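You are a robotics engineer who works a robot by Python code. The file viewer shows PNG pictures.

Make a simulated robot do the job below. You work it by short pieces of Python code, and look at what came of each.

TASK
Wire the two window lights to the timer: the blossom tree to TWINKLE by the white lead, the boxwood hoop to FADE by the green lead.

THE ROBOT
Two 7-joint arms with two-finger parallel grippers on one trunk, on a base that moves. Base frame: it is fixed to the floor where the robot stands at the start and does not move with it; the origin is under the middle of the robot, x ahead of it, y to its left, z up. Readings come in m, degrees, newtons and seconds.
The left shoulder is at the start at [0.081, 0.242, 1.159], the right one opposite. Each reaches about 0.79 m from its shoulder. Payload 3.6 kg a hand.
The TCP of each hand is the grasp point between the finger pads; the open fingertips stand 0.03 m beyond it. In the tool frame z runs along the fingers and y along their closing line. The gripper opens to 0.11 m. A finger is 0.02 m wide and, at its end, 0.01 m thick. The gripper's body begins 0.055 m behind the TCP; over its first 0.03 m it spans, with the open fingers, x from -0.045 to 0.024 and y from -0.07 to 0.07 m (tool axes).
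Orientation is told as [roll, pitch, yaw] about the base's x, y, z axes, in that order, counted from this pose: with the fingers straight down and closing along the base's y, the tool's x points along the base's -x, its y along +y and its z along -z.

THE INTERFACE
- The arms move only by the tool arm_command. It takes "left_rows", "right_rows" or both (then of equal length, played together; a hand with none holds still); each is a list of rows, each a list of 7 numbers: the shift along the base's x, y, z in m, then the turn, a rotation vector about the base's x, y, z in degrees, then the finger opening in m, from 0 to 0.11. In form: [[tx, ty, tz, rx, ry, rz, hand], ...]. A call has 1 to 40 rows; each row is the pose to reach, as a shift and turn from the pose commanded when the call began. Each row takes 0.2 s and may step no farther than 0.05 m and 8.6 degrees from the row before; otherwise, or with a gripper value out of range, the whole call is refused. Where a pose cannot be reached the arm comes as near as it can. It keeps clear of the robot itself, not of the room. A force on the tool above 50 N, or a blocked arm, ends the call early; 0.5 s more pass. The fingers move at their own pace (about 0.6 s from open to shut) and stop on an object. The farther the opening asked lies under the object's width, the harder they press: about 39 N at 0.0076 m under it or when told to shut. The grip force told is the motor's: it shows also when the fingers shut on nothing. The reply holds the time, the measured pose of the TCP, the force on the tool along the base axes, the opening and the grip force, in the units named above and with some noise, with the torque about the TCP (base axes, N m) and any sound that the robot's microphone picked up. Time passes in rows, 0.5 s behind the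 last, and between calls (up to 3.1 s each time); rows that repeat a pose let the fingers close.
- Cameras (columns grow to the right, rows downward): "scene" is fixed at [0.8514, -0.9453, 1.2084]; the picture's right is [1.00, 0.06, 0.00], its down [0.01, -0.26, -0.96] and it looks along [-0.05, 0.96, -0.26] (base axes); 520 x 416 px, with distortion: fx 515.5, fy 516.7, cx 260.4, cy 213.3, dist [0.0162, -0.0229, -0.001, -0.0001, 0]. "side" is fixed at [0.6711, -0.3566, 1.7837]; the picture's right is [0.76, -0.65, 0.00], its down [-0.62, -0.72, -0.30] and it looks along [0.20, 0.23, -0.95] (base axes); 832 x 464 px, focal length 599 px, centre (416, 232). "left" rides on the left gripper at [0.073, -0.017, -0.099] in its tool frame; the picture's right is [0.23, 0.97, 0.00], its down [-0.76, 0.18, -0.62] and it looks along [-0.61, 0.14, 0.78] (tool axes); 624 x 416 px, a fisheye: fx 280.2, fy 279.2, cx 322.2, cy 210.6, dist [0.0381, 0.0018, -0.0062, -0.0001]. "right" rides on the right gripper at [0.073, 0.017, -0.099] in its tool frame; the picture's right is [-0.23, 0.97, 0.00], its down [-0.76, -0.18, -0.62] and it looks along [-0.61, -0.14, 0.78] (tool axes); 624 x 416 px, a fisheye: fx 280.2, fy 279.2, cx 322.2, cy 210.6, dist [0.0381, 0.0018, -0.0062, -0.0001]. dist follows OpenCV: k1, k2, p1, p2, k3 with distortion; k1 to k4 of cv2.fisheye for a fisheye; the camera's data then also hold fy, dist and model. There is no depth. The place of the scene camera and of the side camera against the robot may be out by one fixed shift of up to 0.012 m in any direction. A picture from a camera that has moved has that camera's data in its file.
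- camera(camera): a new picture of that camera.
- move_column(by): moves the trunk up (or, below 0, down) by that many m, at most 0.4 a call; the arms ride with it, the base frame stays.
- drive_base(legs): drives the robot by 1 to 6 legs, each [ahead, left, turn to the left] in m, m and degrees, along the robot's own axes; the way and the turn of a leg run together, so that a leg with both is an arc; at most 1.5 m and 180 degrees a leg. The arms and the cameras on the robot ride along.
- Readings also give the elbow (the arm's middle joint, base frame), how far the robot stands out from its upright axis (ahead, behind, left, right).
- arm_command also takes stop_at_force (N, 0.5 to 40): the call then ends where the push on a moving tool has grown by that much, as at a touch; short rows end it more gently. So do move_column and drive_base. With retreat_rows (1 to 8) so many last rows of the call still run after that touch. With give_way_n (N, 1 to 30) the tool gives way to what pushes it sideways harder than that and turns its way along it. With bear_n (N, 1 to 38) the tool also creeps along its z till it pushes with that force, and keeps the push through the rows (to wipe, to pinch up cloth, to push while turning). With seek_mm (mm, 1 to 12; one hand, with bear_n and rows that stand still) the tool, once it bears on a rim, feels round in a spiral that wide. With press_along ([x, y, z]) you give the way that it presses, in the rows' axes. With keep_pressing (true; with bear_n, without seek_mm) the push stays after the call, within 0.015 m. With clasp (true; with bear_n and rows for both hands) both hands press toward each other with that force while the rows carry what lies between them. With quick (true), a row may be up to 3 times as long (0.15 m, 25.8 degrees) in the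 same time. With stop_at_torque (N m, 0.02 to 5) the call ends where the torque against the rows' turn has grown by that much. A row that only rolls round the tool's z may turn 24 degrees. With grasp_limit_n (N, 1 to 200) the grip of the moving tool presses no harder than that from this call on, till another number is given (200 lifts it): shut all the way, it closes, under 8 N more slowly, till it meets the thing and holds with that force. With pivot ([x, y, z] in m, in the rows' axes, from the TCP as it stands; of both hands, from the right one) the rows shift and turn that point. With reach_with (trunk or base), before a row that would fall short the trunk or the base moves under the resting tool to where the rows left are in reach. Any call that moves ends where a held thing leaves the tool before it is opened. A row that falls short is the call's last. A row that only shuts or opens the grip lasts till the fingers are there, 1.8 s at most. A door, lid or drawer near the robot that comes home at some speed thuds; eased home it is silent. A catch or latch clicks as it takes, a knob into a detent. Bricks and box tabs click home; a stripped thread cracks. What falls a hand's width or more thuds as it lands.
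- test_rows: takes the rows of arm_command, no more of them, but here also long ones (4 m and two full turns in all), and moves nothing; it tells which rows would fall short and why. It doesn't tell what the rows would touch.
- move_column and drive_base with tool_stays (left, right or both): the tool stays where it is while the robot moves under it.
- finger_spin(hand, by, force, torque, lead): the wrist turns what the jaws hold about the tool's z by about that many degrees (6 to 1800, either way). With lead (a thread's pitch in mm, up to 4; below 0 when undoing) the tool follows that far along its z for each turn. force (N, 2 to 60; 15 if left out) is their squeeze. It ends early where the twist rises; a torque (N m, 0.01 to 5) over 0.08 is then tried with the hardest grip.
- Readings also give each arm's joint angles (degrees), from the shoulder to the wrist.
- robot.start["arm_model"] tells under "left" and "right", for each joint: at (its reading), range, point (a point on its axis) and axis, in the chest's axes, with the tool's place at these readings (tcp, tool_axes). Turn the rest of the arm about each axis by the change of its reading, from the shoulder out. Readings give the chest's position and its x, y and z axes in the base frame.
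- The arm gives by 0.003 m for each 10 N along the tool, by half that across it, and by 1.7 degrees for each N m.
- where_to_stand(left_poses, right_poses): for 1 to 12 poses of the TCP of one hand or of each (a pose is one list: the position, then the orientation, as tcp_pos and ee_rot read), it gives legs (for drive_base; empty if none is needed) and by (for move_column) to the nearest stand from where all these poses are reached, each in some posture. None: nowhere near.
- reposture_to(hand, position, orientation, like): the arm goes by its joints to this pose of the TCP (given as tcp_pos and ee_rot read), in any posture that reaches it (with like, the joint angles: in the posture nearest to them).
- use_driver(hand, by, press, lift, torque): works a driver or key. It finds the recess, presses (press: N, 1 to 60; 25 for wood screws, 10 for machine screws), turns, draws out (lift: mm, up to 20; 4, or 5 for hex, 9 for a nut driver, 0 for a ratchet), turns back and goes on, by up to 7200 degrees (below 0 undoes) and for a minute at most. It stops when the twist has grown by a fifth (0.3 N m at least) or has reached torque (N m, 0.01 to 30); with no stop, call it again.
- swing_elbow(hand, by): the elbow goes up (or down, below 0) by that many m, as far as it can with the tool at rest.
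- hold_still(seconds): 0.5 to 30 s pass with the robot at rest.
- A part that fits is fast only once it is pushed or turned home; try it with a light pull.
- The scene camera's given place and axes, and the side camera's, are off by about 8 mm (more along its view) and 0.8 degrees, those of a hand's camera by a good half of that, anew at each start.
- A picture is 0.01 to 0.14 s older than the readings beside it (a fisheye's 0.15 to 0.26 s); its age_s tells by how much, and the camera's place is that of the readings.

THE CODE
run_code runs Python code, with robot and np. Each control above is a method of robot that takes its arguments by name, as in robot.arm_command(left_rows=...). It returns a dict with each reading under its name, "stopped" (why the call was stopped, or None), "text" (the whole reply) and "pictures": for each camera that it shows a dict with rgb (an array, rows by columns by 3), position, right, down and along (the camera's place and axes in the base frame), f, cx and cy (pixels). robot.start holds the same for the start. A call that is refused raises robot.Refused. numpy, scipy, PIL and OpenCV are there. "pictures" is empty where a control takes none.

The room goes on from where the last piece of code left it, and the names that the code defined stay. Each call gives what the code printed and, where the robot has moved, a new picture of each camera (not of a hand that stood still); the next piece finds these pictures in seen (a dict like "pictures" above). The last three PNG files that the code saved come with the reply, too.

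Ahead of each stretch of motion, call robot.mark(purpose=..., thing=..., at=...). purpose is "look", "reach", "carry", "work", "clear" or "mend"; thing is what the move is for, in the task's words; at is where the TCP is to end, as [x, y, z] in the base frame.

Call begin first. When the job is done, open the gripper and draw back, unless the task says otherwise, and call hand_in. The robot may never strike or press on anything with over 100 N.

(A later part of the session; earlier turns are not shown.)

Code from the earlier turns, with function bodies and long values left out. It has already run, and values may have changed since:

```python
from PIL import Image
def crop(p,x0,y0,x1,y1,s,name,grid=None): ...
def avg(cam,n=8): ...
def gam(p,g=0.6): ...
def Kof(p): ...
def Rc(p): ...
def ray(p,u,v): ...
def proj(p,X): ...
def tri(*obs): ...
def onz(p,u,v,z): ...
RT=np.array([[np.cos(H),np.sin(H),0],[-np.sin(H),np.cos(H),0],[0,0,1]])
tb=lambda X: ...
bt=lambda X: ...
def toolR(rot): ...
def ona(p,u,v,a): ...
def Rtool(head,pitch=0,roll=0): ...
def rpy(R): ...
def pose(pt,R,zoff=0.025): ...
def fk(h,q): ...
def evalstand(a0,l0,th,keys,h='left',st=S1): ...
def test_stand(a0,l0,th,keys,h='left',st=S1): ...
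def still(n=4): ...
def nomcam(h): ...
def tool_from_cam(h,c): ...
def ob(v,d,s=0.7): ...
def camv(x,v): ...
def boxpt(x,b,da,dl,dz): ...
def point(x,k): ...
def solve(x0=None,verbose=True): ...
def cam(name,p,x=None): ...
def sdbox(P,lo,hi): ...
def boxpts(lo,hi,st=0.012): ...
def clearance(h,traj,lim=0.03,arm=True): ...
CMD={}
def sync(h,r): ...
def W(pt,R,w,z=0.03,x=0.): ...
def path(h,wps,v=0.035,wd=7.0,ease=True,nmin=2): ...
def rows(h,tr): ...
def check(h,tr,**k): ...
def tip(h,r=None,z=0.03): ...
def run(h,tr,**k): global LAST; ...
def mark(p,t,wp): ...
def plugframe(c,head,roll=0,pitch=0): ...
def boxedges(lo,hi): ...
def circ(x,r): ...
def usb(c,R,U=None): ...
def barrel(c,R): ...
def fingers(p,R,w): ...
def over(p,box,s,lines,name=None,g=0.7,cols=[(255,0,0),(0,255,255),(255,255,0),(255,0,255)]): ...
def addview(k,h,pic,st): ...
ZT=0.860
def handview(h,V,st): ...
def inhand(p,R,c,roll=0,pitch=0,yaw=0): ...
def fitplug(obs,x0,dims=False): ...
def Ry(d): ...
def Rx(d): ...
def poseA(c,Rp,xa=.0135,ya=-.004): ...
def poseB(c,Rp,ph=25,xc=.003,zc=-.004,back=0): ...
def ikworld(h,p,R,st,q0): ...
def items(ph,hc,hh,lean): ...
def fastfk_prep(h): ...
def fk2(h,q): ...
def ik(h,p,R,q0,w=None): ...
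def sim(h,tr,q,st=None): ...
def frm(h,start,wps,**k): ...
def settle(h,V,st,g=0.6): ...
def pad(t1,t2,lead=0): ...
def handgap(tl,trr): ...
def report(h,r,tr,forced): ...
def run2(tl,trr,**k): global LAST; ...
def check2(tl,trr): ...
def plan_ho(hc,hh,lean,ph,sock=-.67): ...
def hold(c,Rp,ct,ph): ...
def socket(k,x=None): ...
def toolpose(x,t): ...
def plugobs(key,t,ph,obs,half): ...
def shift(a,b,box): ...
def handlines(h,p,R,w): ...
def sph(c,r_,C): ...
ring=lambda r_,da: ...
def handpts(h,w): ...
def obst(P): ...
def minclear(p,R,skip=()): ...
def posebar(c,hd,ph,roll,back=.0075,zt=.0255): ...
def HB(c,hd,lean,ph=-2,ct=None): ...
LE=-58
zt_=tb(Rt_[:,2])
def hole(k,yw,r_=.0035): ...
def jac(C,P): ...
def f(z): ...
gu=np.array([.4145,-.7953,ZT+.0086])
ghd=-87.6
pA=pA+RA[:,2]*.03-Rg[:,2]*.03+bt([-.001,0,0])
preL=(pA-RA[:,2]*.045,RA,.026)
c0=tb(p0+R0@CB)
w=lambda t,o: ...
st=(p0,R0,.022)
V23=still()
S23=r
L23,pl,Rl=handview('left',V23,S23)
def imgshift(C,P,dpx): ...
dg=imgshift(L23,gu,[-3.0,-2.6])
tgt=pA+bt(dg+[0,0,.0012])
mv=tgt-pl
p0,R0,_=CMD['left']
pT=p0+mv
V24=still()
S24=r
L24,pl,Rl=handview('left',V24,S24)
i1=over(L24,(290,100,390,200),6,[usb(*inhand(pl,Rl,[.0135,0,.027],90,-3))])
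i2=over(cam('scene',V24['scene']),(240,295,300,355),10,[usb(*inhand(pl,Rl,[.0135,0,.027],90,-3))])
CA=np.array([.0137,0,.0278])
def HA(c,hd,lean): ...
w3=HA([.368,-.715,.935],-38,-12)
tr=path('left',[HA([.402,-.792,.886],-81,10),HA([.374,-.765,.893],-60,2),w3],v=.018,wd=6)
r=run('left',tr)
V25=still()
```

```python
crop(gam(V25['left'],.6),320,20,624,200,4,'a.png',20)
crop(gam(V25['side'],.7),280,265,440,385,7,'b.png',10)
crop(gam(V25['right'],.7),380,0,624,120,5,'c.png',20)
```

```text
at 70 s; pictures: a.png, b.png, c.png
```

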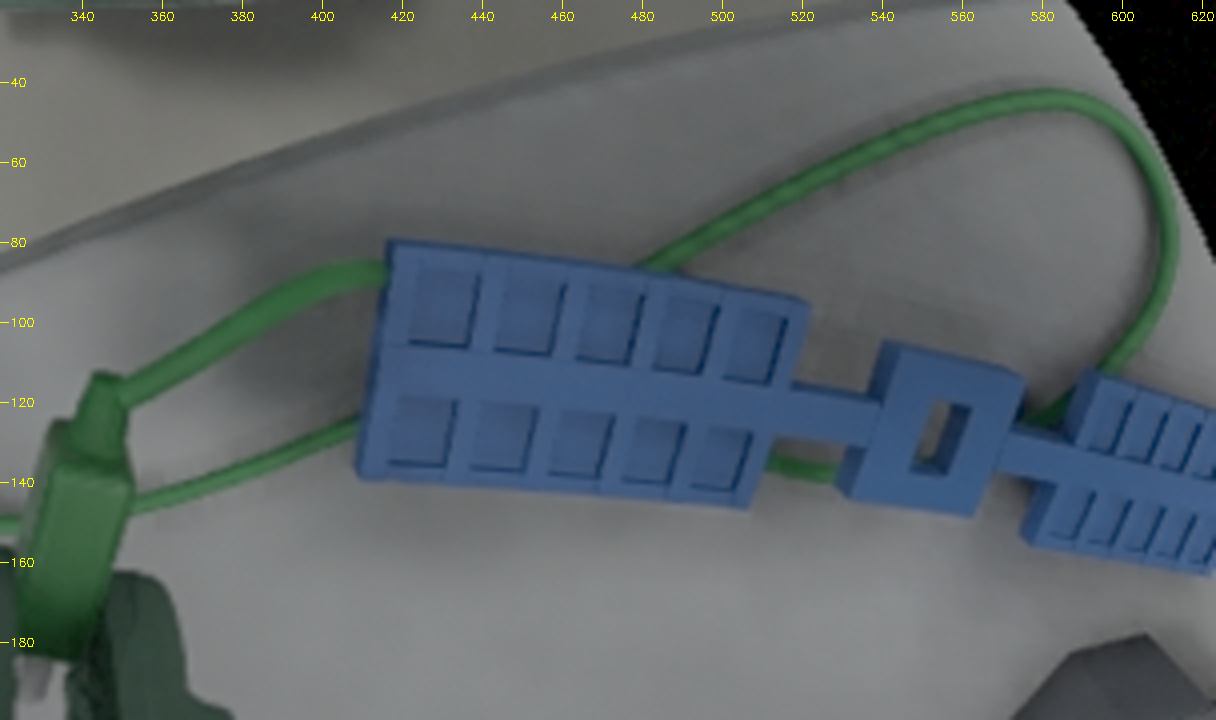

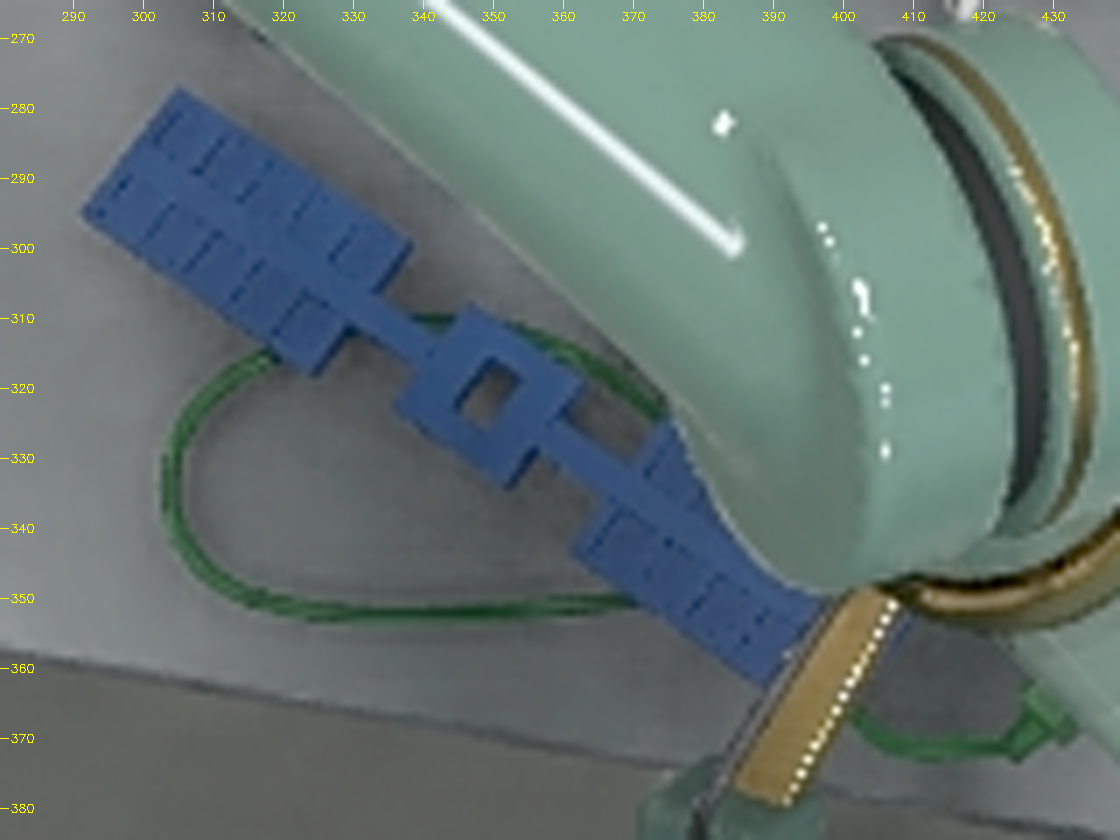

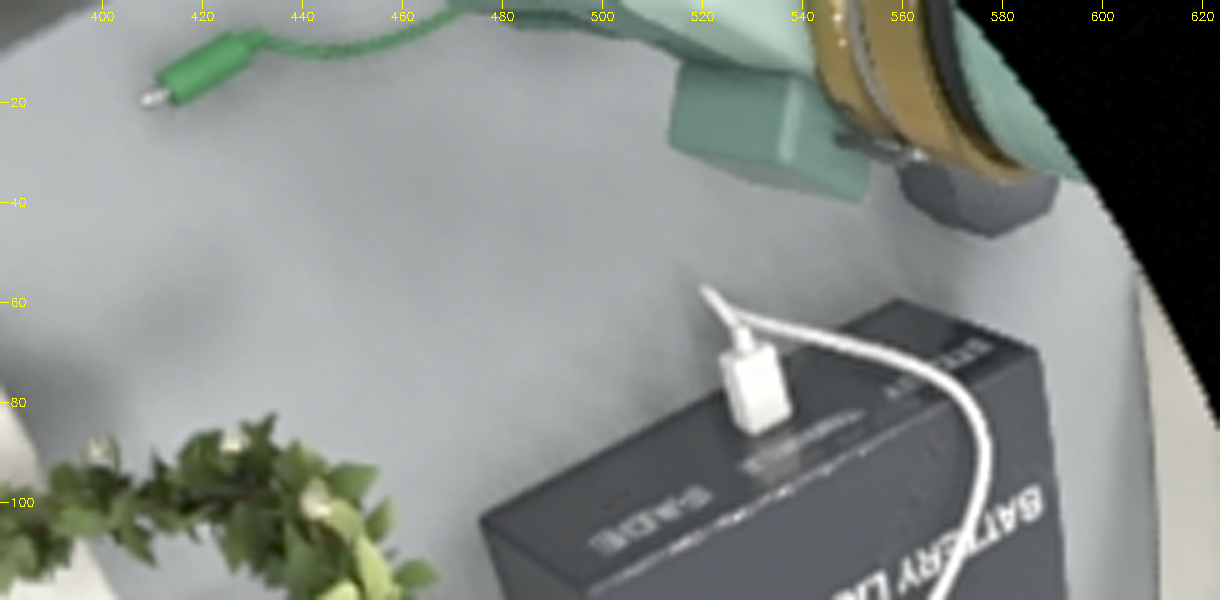

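```python
dn=HA([.4135,-.792,.8708],-87,9)
tr=path('left',[HA([.374,-.765,.893],-60,2),HA([.402,-.79,.884],-81,8),dn],v=.016,wd=5.5)
check('left',tr)
mark('mend','blue sail carried along by the green lead',dn)
r=run('left',tr)
V26=still();S26=r
crop(V26['scene'],130,220,330,370,6,'a.png',20)
crop(gam(V26['side'],.7),280,265,440,385,7,'b.png',10)
```

```text
11 rows; every row is in reach
model joints [  74.   15. -108.  111.   83.  -96.   67.] elbow [ 0.51 -0.55  1.16]
clearance {('finger', 'table'): (0.0073, 10), ('body', 'hoop'): (0.0216, 10)}
t 72.8 stopped None | tips [ 0.4133 -0.805   0.8686] err mm [-1.1  1.  -0.7] deg [-0.4  0.1  0.3] | F [-0.3  0.5 -0.5] M [-0.01  0.01  0.  ] | w 0.01 23.4 | elbow [ 0.51 -0.55  1.16] [73.9, 15.5, -107.2, 111.2, 82.3, -95.7, 67.1]
   > left joints allow a turn about the tool's z of: [240.0, -110.0]
at 73 s; pictures: scene, left, side, a.png, b.png
```

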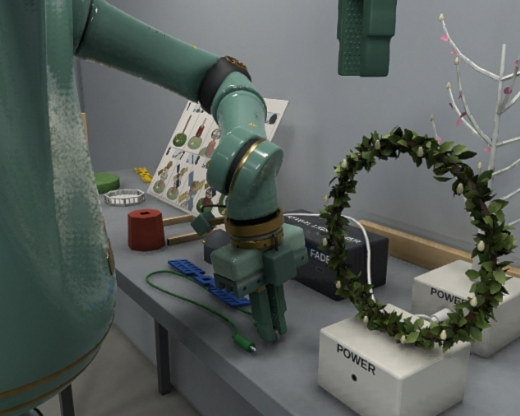

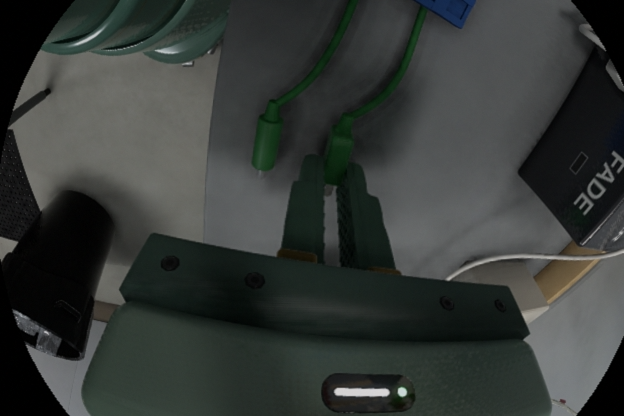

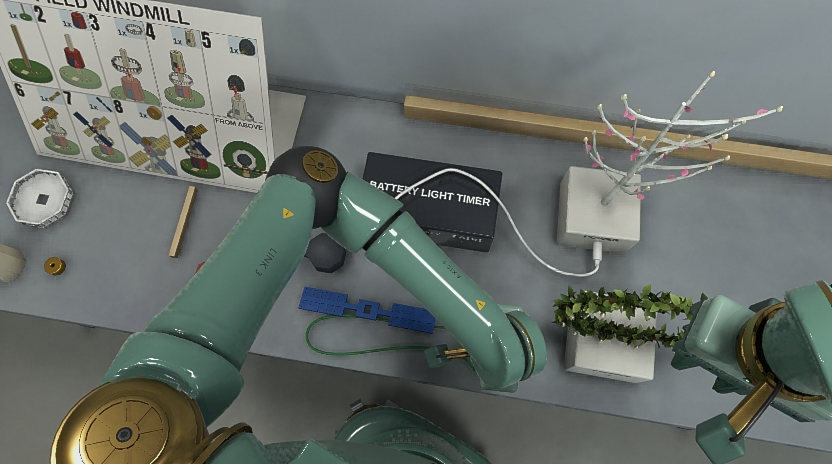

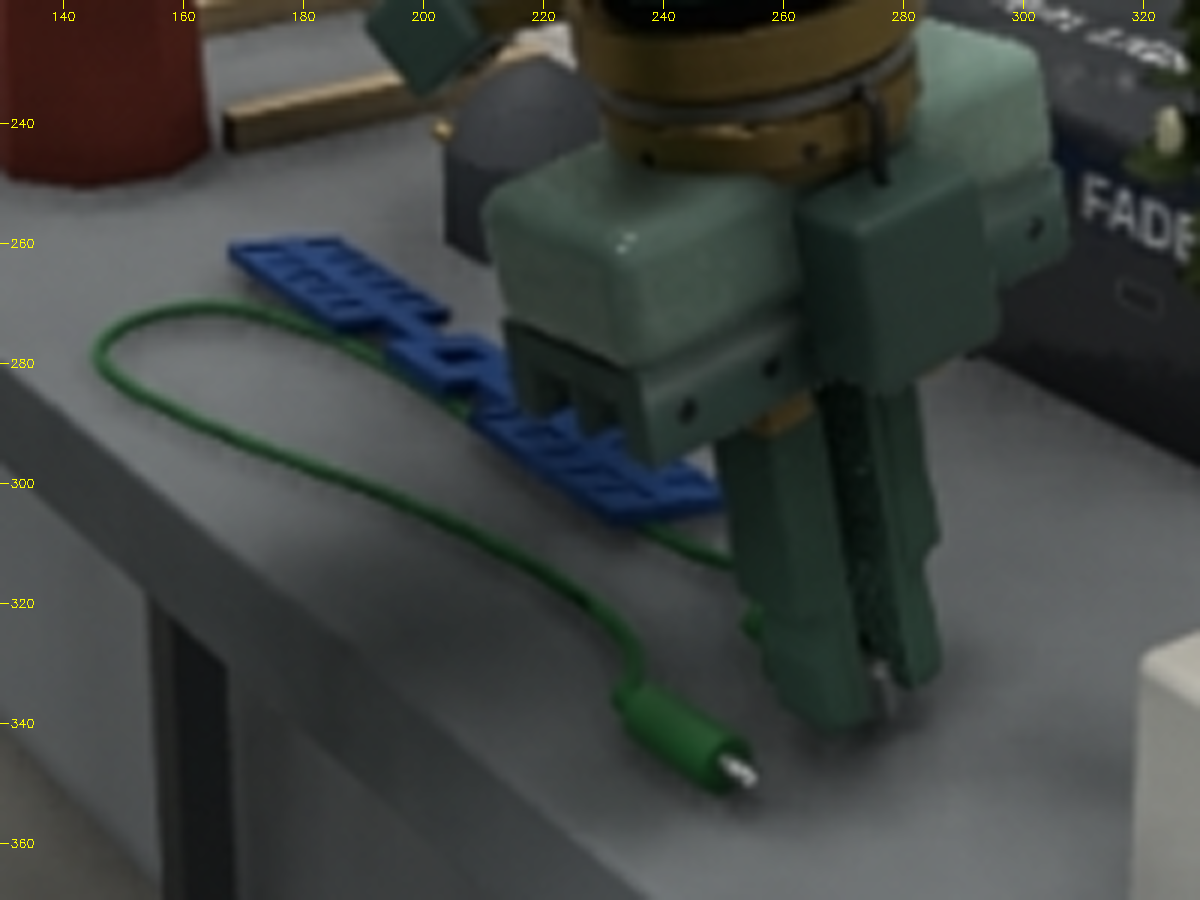

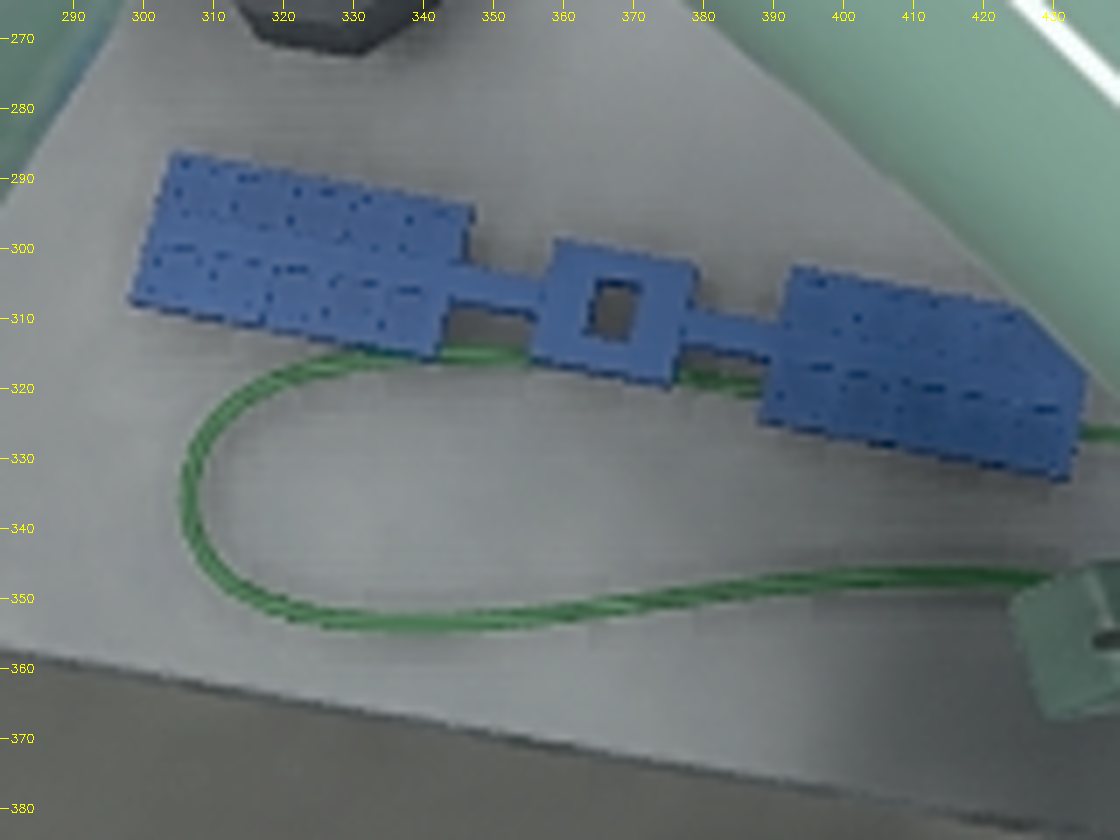

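```python
SD=cam('side',V26['side'])
orig=[tb(onz(SD,*uv,z)) for uv,z in[((315.5,288.3),.865),((310.7,310.5),.869),((448.7,305),.865),((446.3,328),.869)]]
now=[tb(onz(SD,*uv,z)) for uv,z in[((304.5,286),.865),((298,308),.869),((392.7,302.5),.865),((388,325),.869),((432.3,333.3),.869),((367,309),.868)]]
print(np.array(orig),np.mean(orig,0));print(np.array(now))
ang=lambda p,q:np.degrees(np.arctan2(q[1]-p[1],q[0]-p[0]))
print('orig',ang(orig[1],orig[3]),'now',ang(now[1],now[4]))
print('cable',[tb(onz(SD,*uv,.862)).round(3) for uv in[(330,316),(350,315),(382,319),(437,326.5)]])
print('cap',tb(onz(SD,328,272,.86)),'white lead',tri((cam('scene',V26['scene']),269,273),(cam('side',V25['side']),418,267))[0]@RT.T)
```

```text
[[ 0.4568 -0.5184  0.865 ]
 [ 0.4211 -0.5192  0.869 ]
 [ 0.4634 -0.726   0.865 ]
 [ 0.4273 -0.7274  0.869 ]] [ 0.4421 -0.6227  0.867 ]
[[ 0.4577 -0.5007  0.865 ]
 [ 0.4218 -0.4992  0.869 ]
 [ 0.4537 -0.6404  0.865 ]
 [ 0.4179 -0.6396  0.869 ]
 [ 0.4161 -0.7077  0.869 ]
 [ 0.4371 -0.6036  0.868 ]]
orig -88.29511732791504 now -91.57540003224533
cable [array([ 0.418, -0.549,  0.862]), array([ 0.425, -0.579,  0.862]), array([ 0.427, -0.628,  0.862]), array([ 0.428, -0.713,  0.862])]
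cap [ 0.4865 -0.5313  0.86  ] white lead [ 0.5117 -0.6709  0.8808]
at 73 s; pictures: none, as the robot has not moved
```

```python
settle('left',V26,S26,g=.5)
p0,R0,_=CMD['left'];st=(p0,R0,.022)
gs=np.array([.4351,-.674,ZT+.0018]);Rs=Rtool(-91.6,0,0)
pre=W(gs+[0,0,.022],Rs,.05)
tr=[st]+frm('left',st,[(p0-R0[:,2]*.022,R0,.026),W([.428,-.73,.897],Rtool(-90,1,2),.046),pre],v=.028)
check('left',tr)
mark('mend','blue sail lying on the green lead',pre)
r=run('left',tr)
V27=still();S27=r
L27,pl,Rl=handview('left',V27,S27)
def sail(c,hd,zf=.865,zn=.869):
    a=np.array([np.cos(np.radians(hd)),np.sin(np.radians(hd)),0]);n=np.array([-a[1],a[0],0]);E=[]
    for s0,s1 in[(.036,.104),(-.104,-.036)]:
        P=[np.r_[(c+a*s+n*t)[:2],zf if t>0 else zn] for s,t in[(s0,-.018),(s1,-.018),(s1,.018),(s0,.018),(s0,-.018)]]
        E+=[bt(np.linspace(P[i],P[i+1],6)) for i in range(4)]
    return E
over(L27,(220,20,460,260),4,[sail(np.array([.4371,-.6036,0]),-91.6),fingers(pl,Rl,.05)],'a.png')
```

```text
offset mm [-0.3  1.5 -1.3] deg [-0.39  0.15  0.39]
8 rows; every row is in reach
model joints [  75.   42. -106.  126.   87.  -90.   46.] elbow [ 0.51 -0.41  1.19]
clearance {('finger', 'table'): (0.0049, 0), ('body', 'hoop'): (0.0216, 1), ('finger', 'sail'): (0.0138, 7)}
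t 75.2 stopped None | tips [ 0.4358 -0.6754  0.8832] err mm [ 0.9 -1.1 -0.6] deg [-0.5  0.4  0.2] | F [0.1 0.1 0.7] M [-0.01 -0.02  0.01] | w 0.0499 0.0 | elbow [ 0.51 -0.41  1.19] [75.6, 41.9, -106.6, 125.4, 87.3, -89.3, 45.7]
   > left joints allow a turn about the tool's z of: [220.0, -120.0]
at 75 s; pictures: scene, left, side, a.png
```

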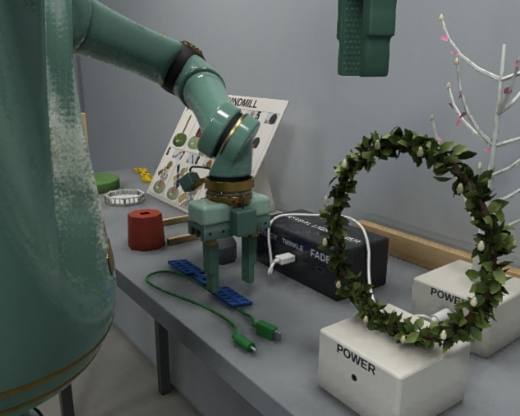

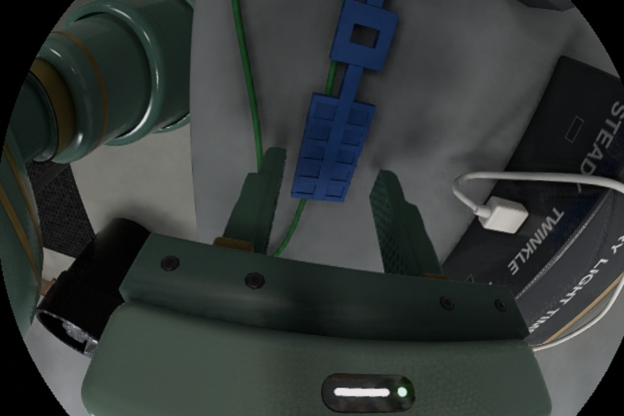

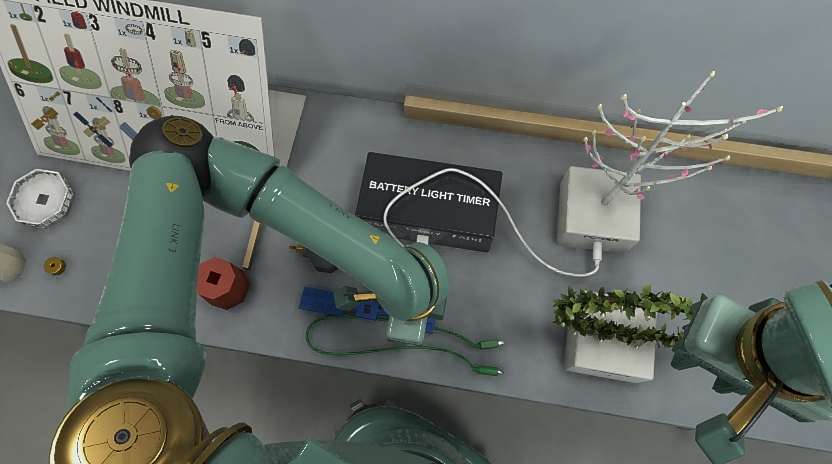

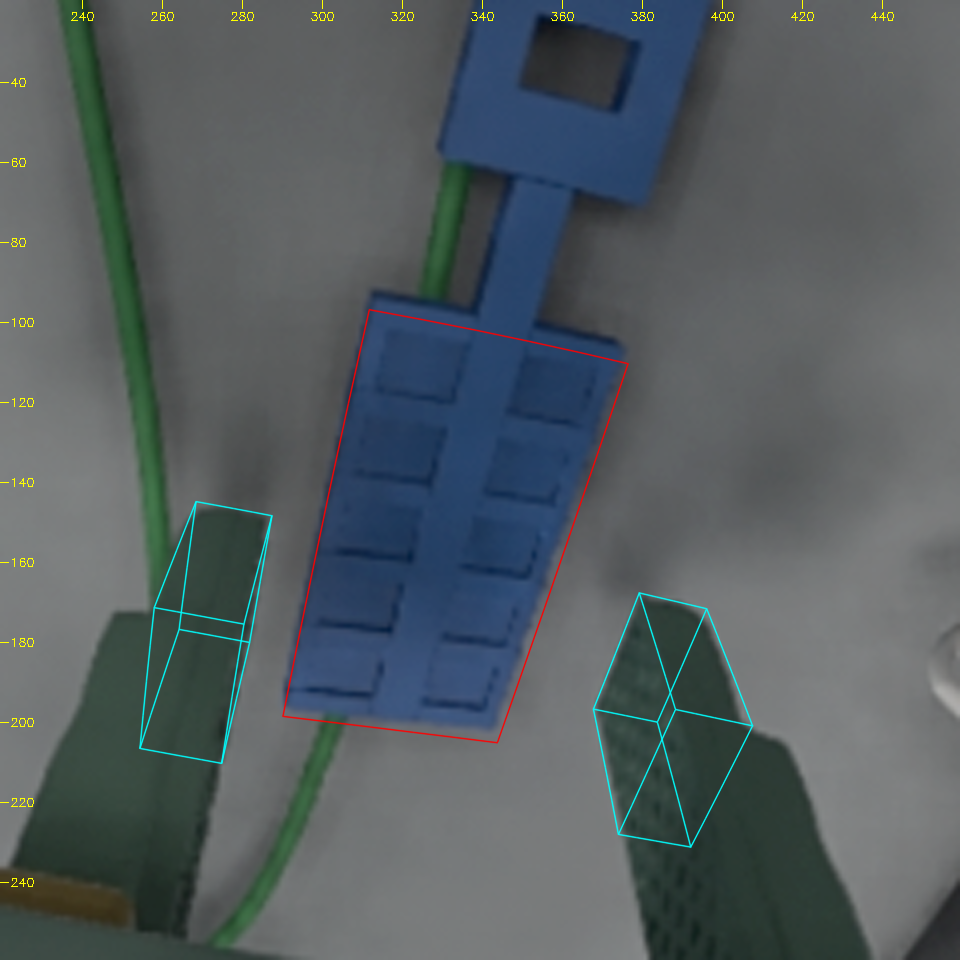

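```python
settle('left',V27,S27,g=.6)
g_=W([.4345,-.673,ZT+.0012],Rs,.046)
tr=path('left',[g_],v=.012,nmin=3)+[g_,(g_[0],Rs,0.02)]
mark('mend','blue sail lying on the green lead',g_)
r=run('left',tr,grasp_limit_n=10)
V28=still();S28=r
crop(gam(V28['left'],.6),230,60,440,260,4,'a.png',20)
crop(V28['scene'],150,240,290,340,7,'b.png',20)
```

```text
offset mm [ 0.4 -0.8 -0.5] deg [-0.33  0.32  0.12]
t 77.7 stopped None | tips [ 0.4349 -0.6738  0.8599] err mm [ 0.7 -0.6 -1.3] deg [-0.4  0.6  0.1] | F [-0.4  0.8 -0.3] M [-0.03  0.01  0.  ] | w 0.0355 8.1 | elbow [ 0.51 -0.41  1.18] [72.5, 41.1, -107.2, 122.5, 83.8, -87.3, 44.0]
   > left joints allow a turn about the tool's z of: [220.0, -130.0]
at 78 s; pictures: scene, left, side, a.png, b.png
```

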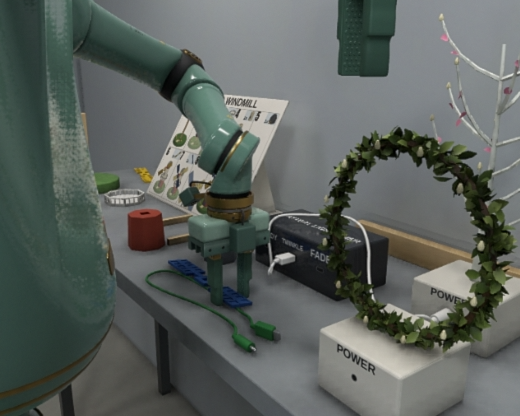

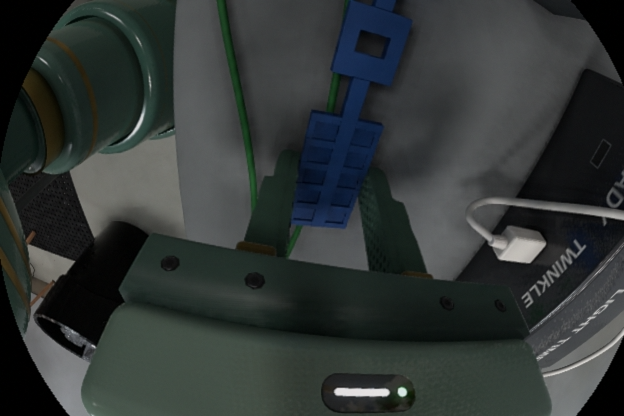

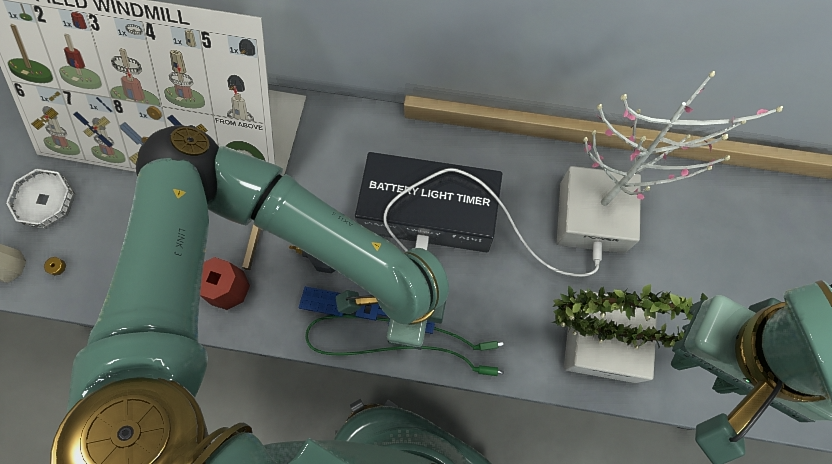

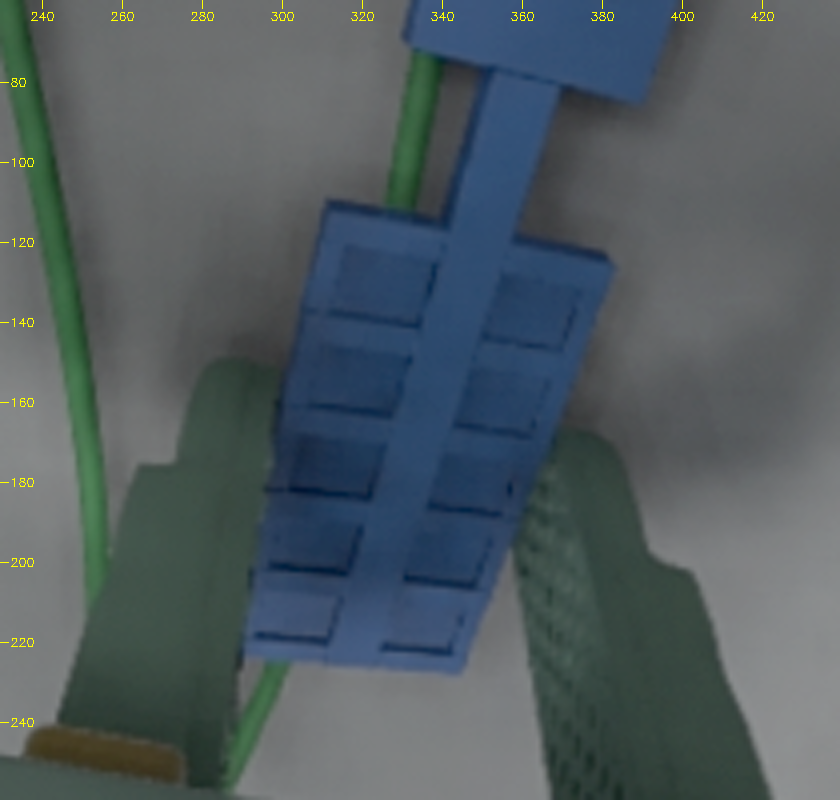

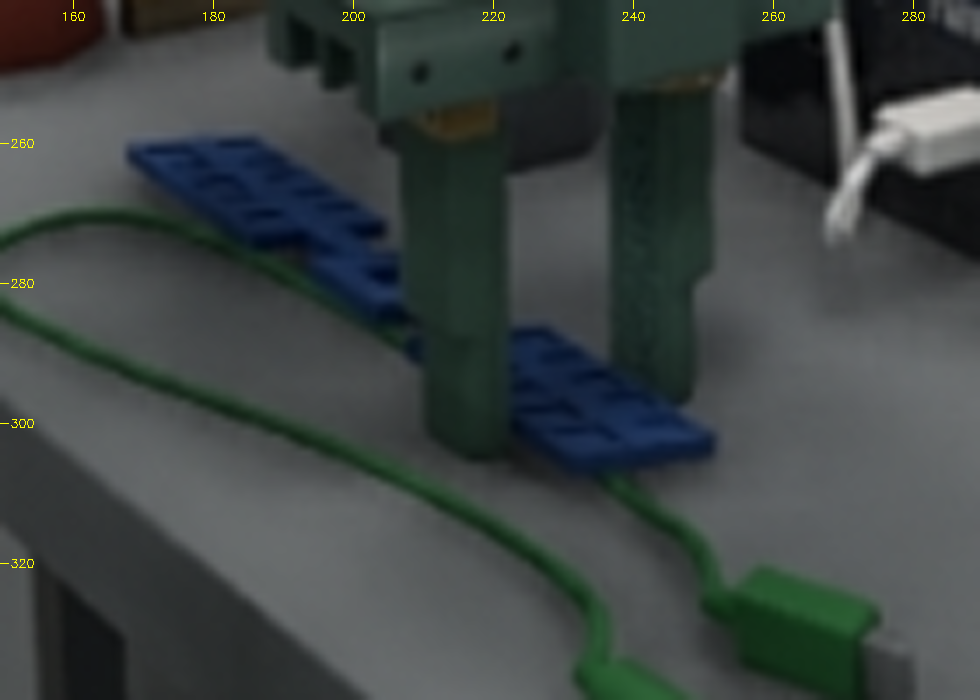

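```python
SD=cam('side',V28['side'])
crop(V28['side'],462,328,522,388,10,'a.png',10)
a1,a2=tb(onz(SD,480.0,345.3,ZT+.0172)),tb(onz(SD,497.5,344.2,ZT+.0172));print(a1,a2,ang(a1,a2))
Rd=Rtool(-88.3,0,0);dst=np.array([.4632,-.692,ZT+.0016])
tr=path('left',[W([.436,-.674,ZT+.012],Rs,.02),W([.45,-.683,ZT+.016],Rtool(-90,0,0),.02),W(dst+[-.001,0,.008],Rd,.02),W(dst,Rd,.02)],v=.01)
st=W(dst,Rd,.043)
tr+=[W(dst,Rd,.02),st]
gu=np.r_[(a1[:2]+a2[:2])/2,ZT+.0086];ghd=ang(a1,a2)
def greenA(gu,ghd):
    pA,RA=poseA(*plugframe(gu,ghd,90+14),xa=.0135,ya=-.002);Rg=Rtool(ghd,3,14)
    return pA+RA[:,2]*.03-Rg[:,2]*.03+bt([-.001,0,0]),Rg
pA,RA=greenA(gu,ghd);preL=(pA-RA[:,2]*.035,RA,.026)
tr+=frm('left',st,[W(dst+[0,0,.02],Rd,.043),W([.43,-.76,.903],Rtool(-82,2,8),.03),preL],v=.028)
check('left',tr);clearance('left',[(pA-RA[:,2]*d,RA,.023) for d in(.03,.015,0)],arm=False)
```

```text
[ 0.4085 -0.7802  0.8772] [ 0.4142 -0.8056  0.8772] -77.35867986658475
16 rows; every row is in reach
model joints [  80.   10. -110.  114.   89. -104.   88.] elbow [ 0.51 -0.58  1.19]
clearance {('finger', 'table'): (0.0016, 6), ('finger', 'sail'): (-0.0042, 5), ('body', 'hoop'): (0.0253, 15)}
clearance {('body', 'hoop'): (0.0253, 1), ('finger', 'table'): (0.001, 2)}
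at 78 s; pictures: scene, side, a.png
```

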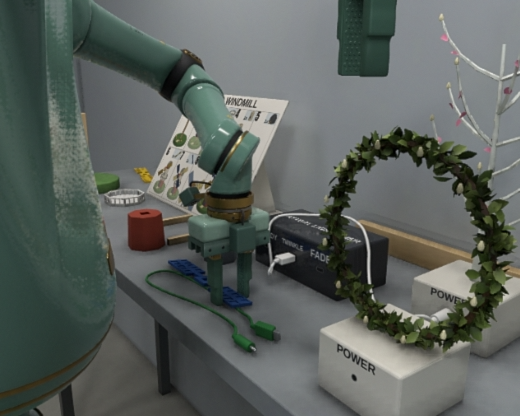

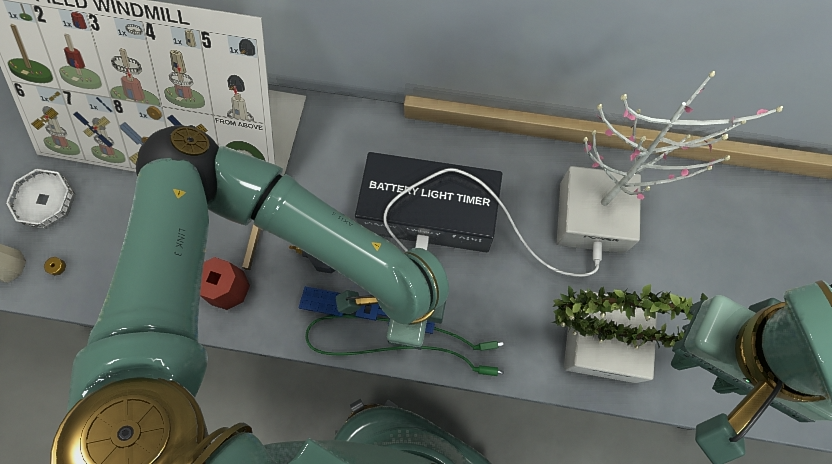

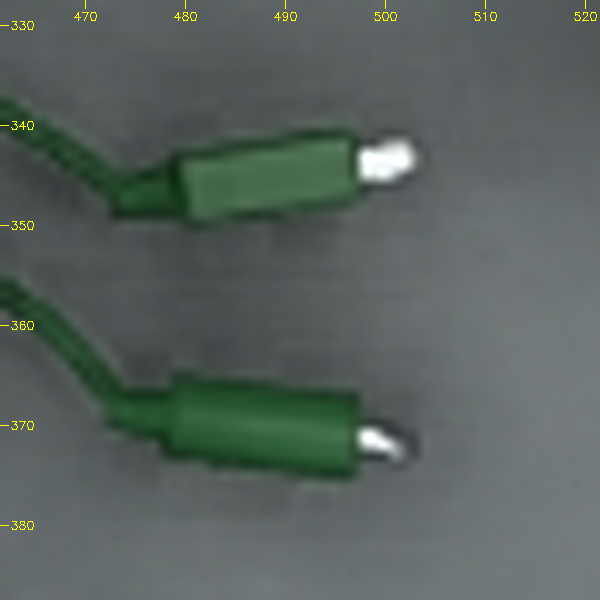

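```python
a1,a2=tb(onz(SD,479.7,346.2,ZT+.0172)),tb(onz(SD,497,343.9,ZT+.0172));gu=np.r_[(a1[:2]+a2[:2])/2,ZT+.0086];ghd=ang(a1,a2);print(gu,ghd)
pA,RA=greenA(gu,ghd);preL=(pA-RA[:,2]*.035,RA,.026)
tr=path('left',[W([.436,-.674,ZT+.012],Rs,.02),W([.45,-.683,ZT+.016],Rtool(-90,0,0),.02),W(dst+[-.001,0,.008],Rd,.02),W(dst,Rd,.02)],v=.01)+[W(dst,Rd,.02),st]
mark('mend','blue sail, laid beside the green lead',st)
r=run('left',tr)
tr=path('left',[W(dst+[0,0,.02],Rd,.043),W([.43,-.76,.903],Rtool(-80,2,8),.03),preL],v=.028)
mark('reach','green lead, flat plug',preL)
r=run('left',tr)
V29=still();S29=r
L29,pl,Rl=handview('left',V29,S29)
over(L29,(260,80,400,210),7,[usb(*plugframe(gu,ghd,90)),fingers(pl,Rl,.026)],'a.png')
over(cam('side',V29['side']),(290,260,470,380),6,[sail(np.array([.4421,-.6227,0]),-88.3)],'b.png')
```

```text
[ 0.4108 -0.7924  0.8686] -73.44281301049499
t 79.8 stopped None | tips [ 0.4626 -0.6924  0.8627] err mm [-0.5 -0.2  1.1] deg [-0.4  0.2 -0. ] | F [-0.8 -0.6  0.3] M [ 0.02 -0.01 -0.02] | w 0.0423 0.0 | elbow [ 0.51 -0.42  1.18] [73.7, 38.6, -105.2, 116.3, 87.2, -86.6, 42.5]
   > left joints allow a turn about the tool's z of: [210.0, -130.0]
t 81.7 stopped None | tips [ 0.4039 -0.8075  0.9017] err mm [-1.5 -1.4  1.2] deg [-0.5  0.1 -0. ] | F [0.9 0.6 0.1] M [ 0.02 -0.01 -0.02] | w 0.0279 0.0 | elbow [ 0.51 -0.58  1.19] [80.0, 9.6, -109.2, 114.1, 90.5, -105.0, 91.7]
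   > left joints allow a turn about the tool's z of: [260.0, -80.0]
at 82 s; pictures: scene, left, side, a.png, b.png
```

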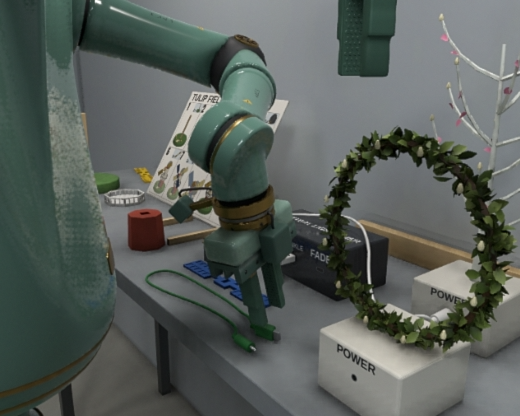

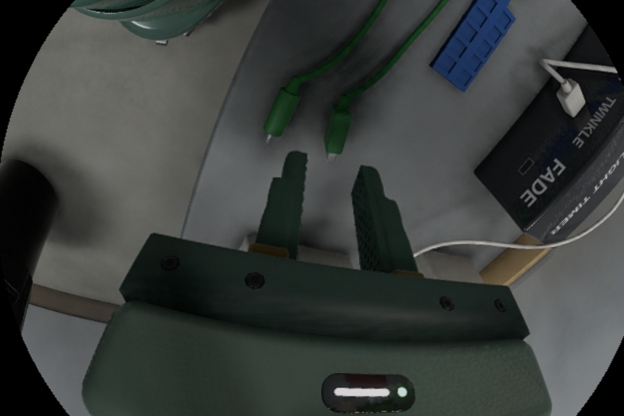

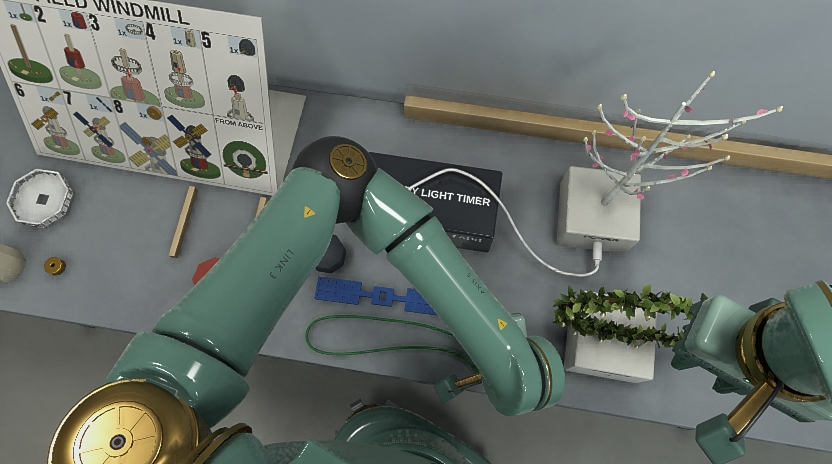

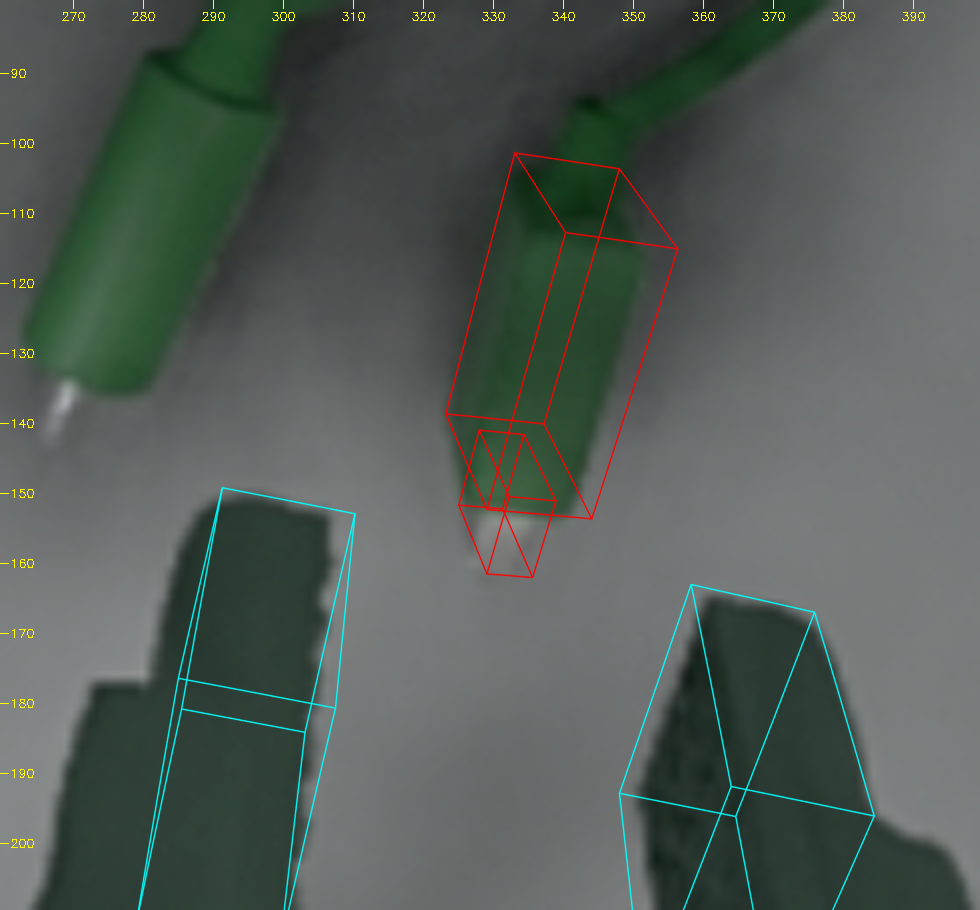

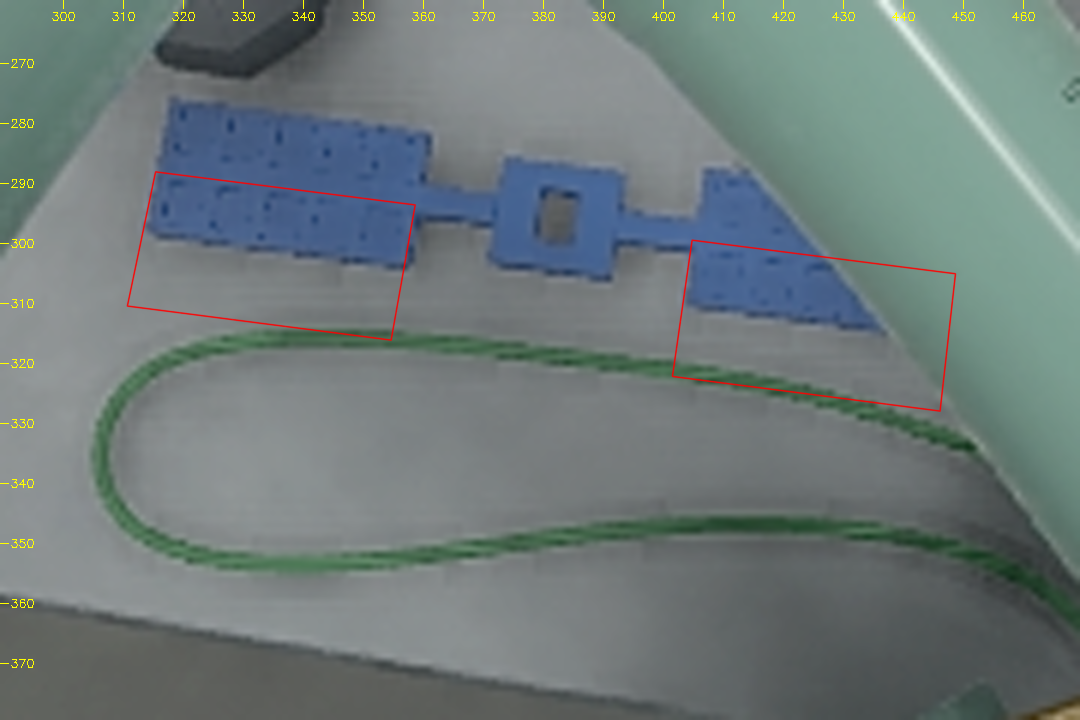

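```python
dg=imgshift(L29,gu,[-1.8,0.2]);tgt=pA+bt(dg+[0,0,.0002]);mv=tgt-pl;print(dg,tb(mv))
p0,R0,_=CMD['left'];pT=p0+mv
tr=path('left',[(pT-R0[:,2]*.018,R0,.023),(pT,R0,.023)],v=.016)+[(pT,R0,.023),(pT,R0,0.)]
mark('reach','green lead, flat plug',tr[-1])
r=run('left',tr,grasp_limit_n=25)
V30=still();S30=r
L30,pl,Rl=handview('left',V30,S30)
i1=over(L30,(290,100,390,200),6,[usb(*inhand(pl,Rl,CA,90,-3))]);i2=over(cam('scene',V30['scene']),(240,295,300,355),10,[usb(*inhand(pl,Rl,CA,90,-3))])
Image.fromarray(np.hstack([i1,i2])).save('a.png')
```

```text
[-0.001  -0.0006  0.    ] [ 0.0091  0.0011 -0.0353]
t 83.8 stopped None | tips [ 0.4152 -0.804   0.8658] err mm [0.6 1.  0.6] deg [-0.4  0.1  0.1] | F [-1.9  0.1  2.1] M [-0.    0.04  0.01] | w 0.0101 23.0 | elbow [ 0.51 -0.57  1.17] [75.4, 10.6, -110.7, 109.2, 84.1, -101.4, 86.8]
   > left joints allow a turn about the tool's z of: [260.0, -80.0]
at 84 s; pictures: scene, left, side, a.png
```

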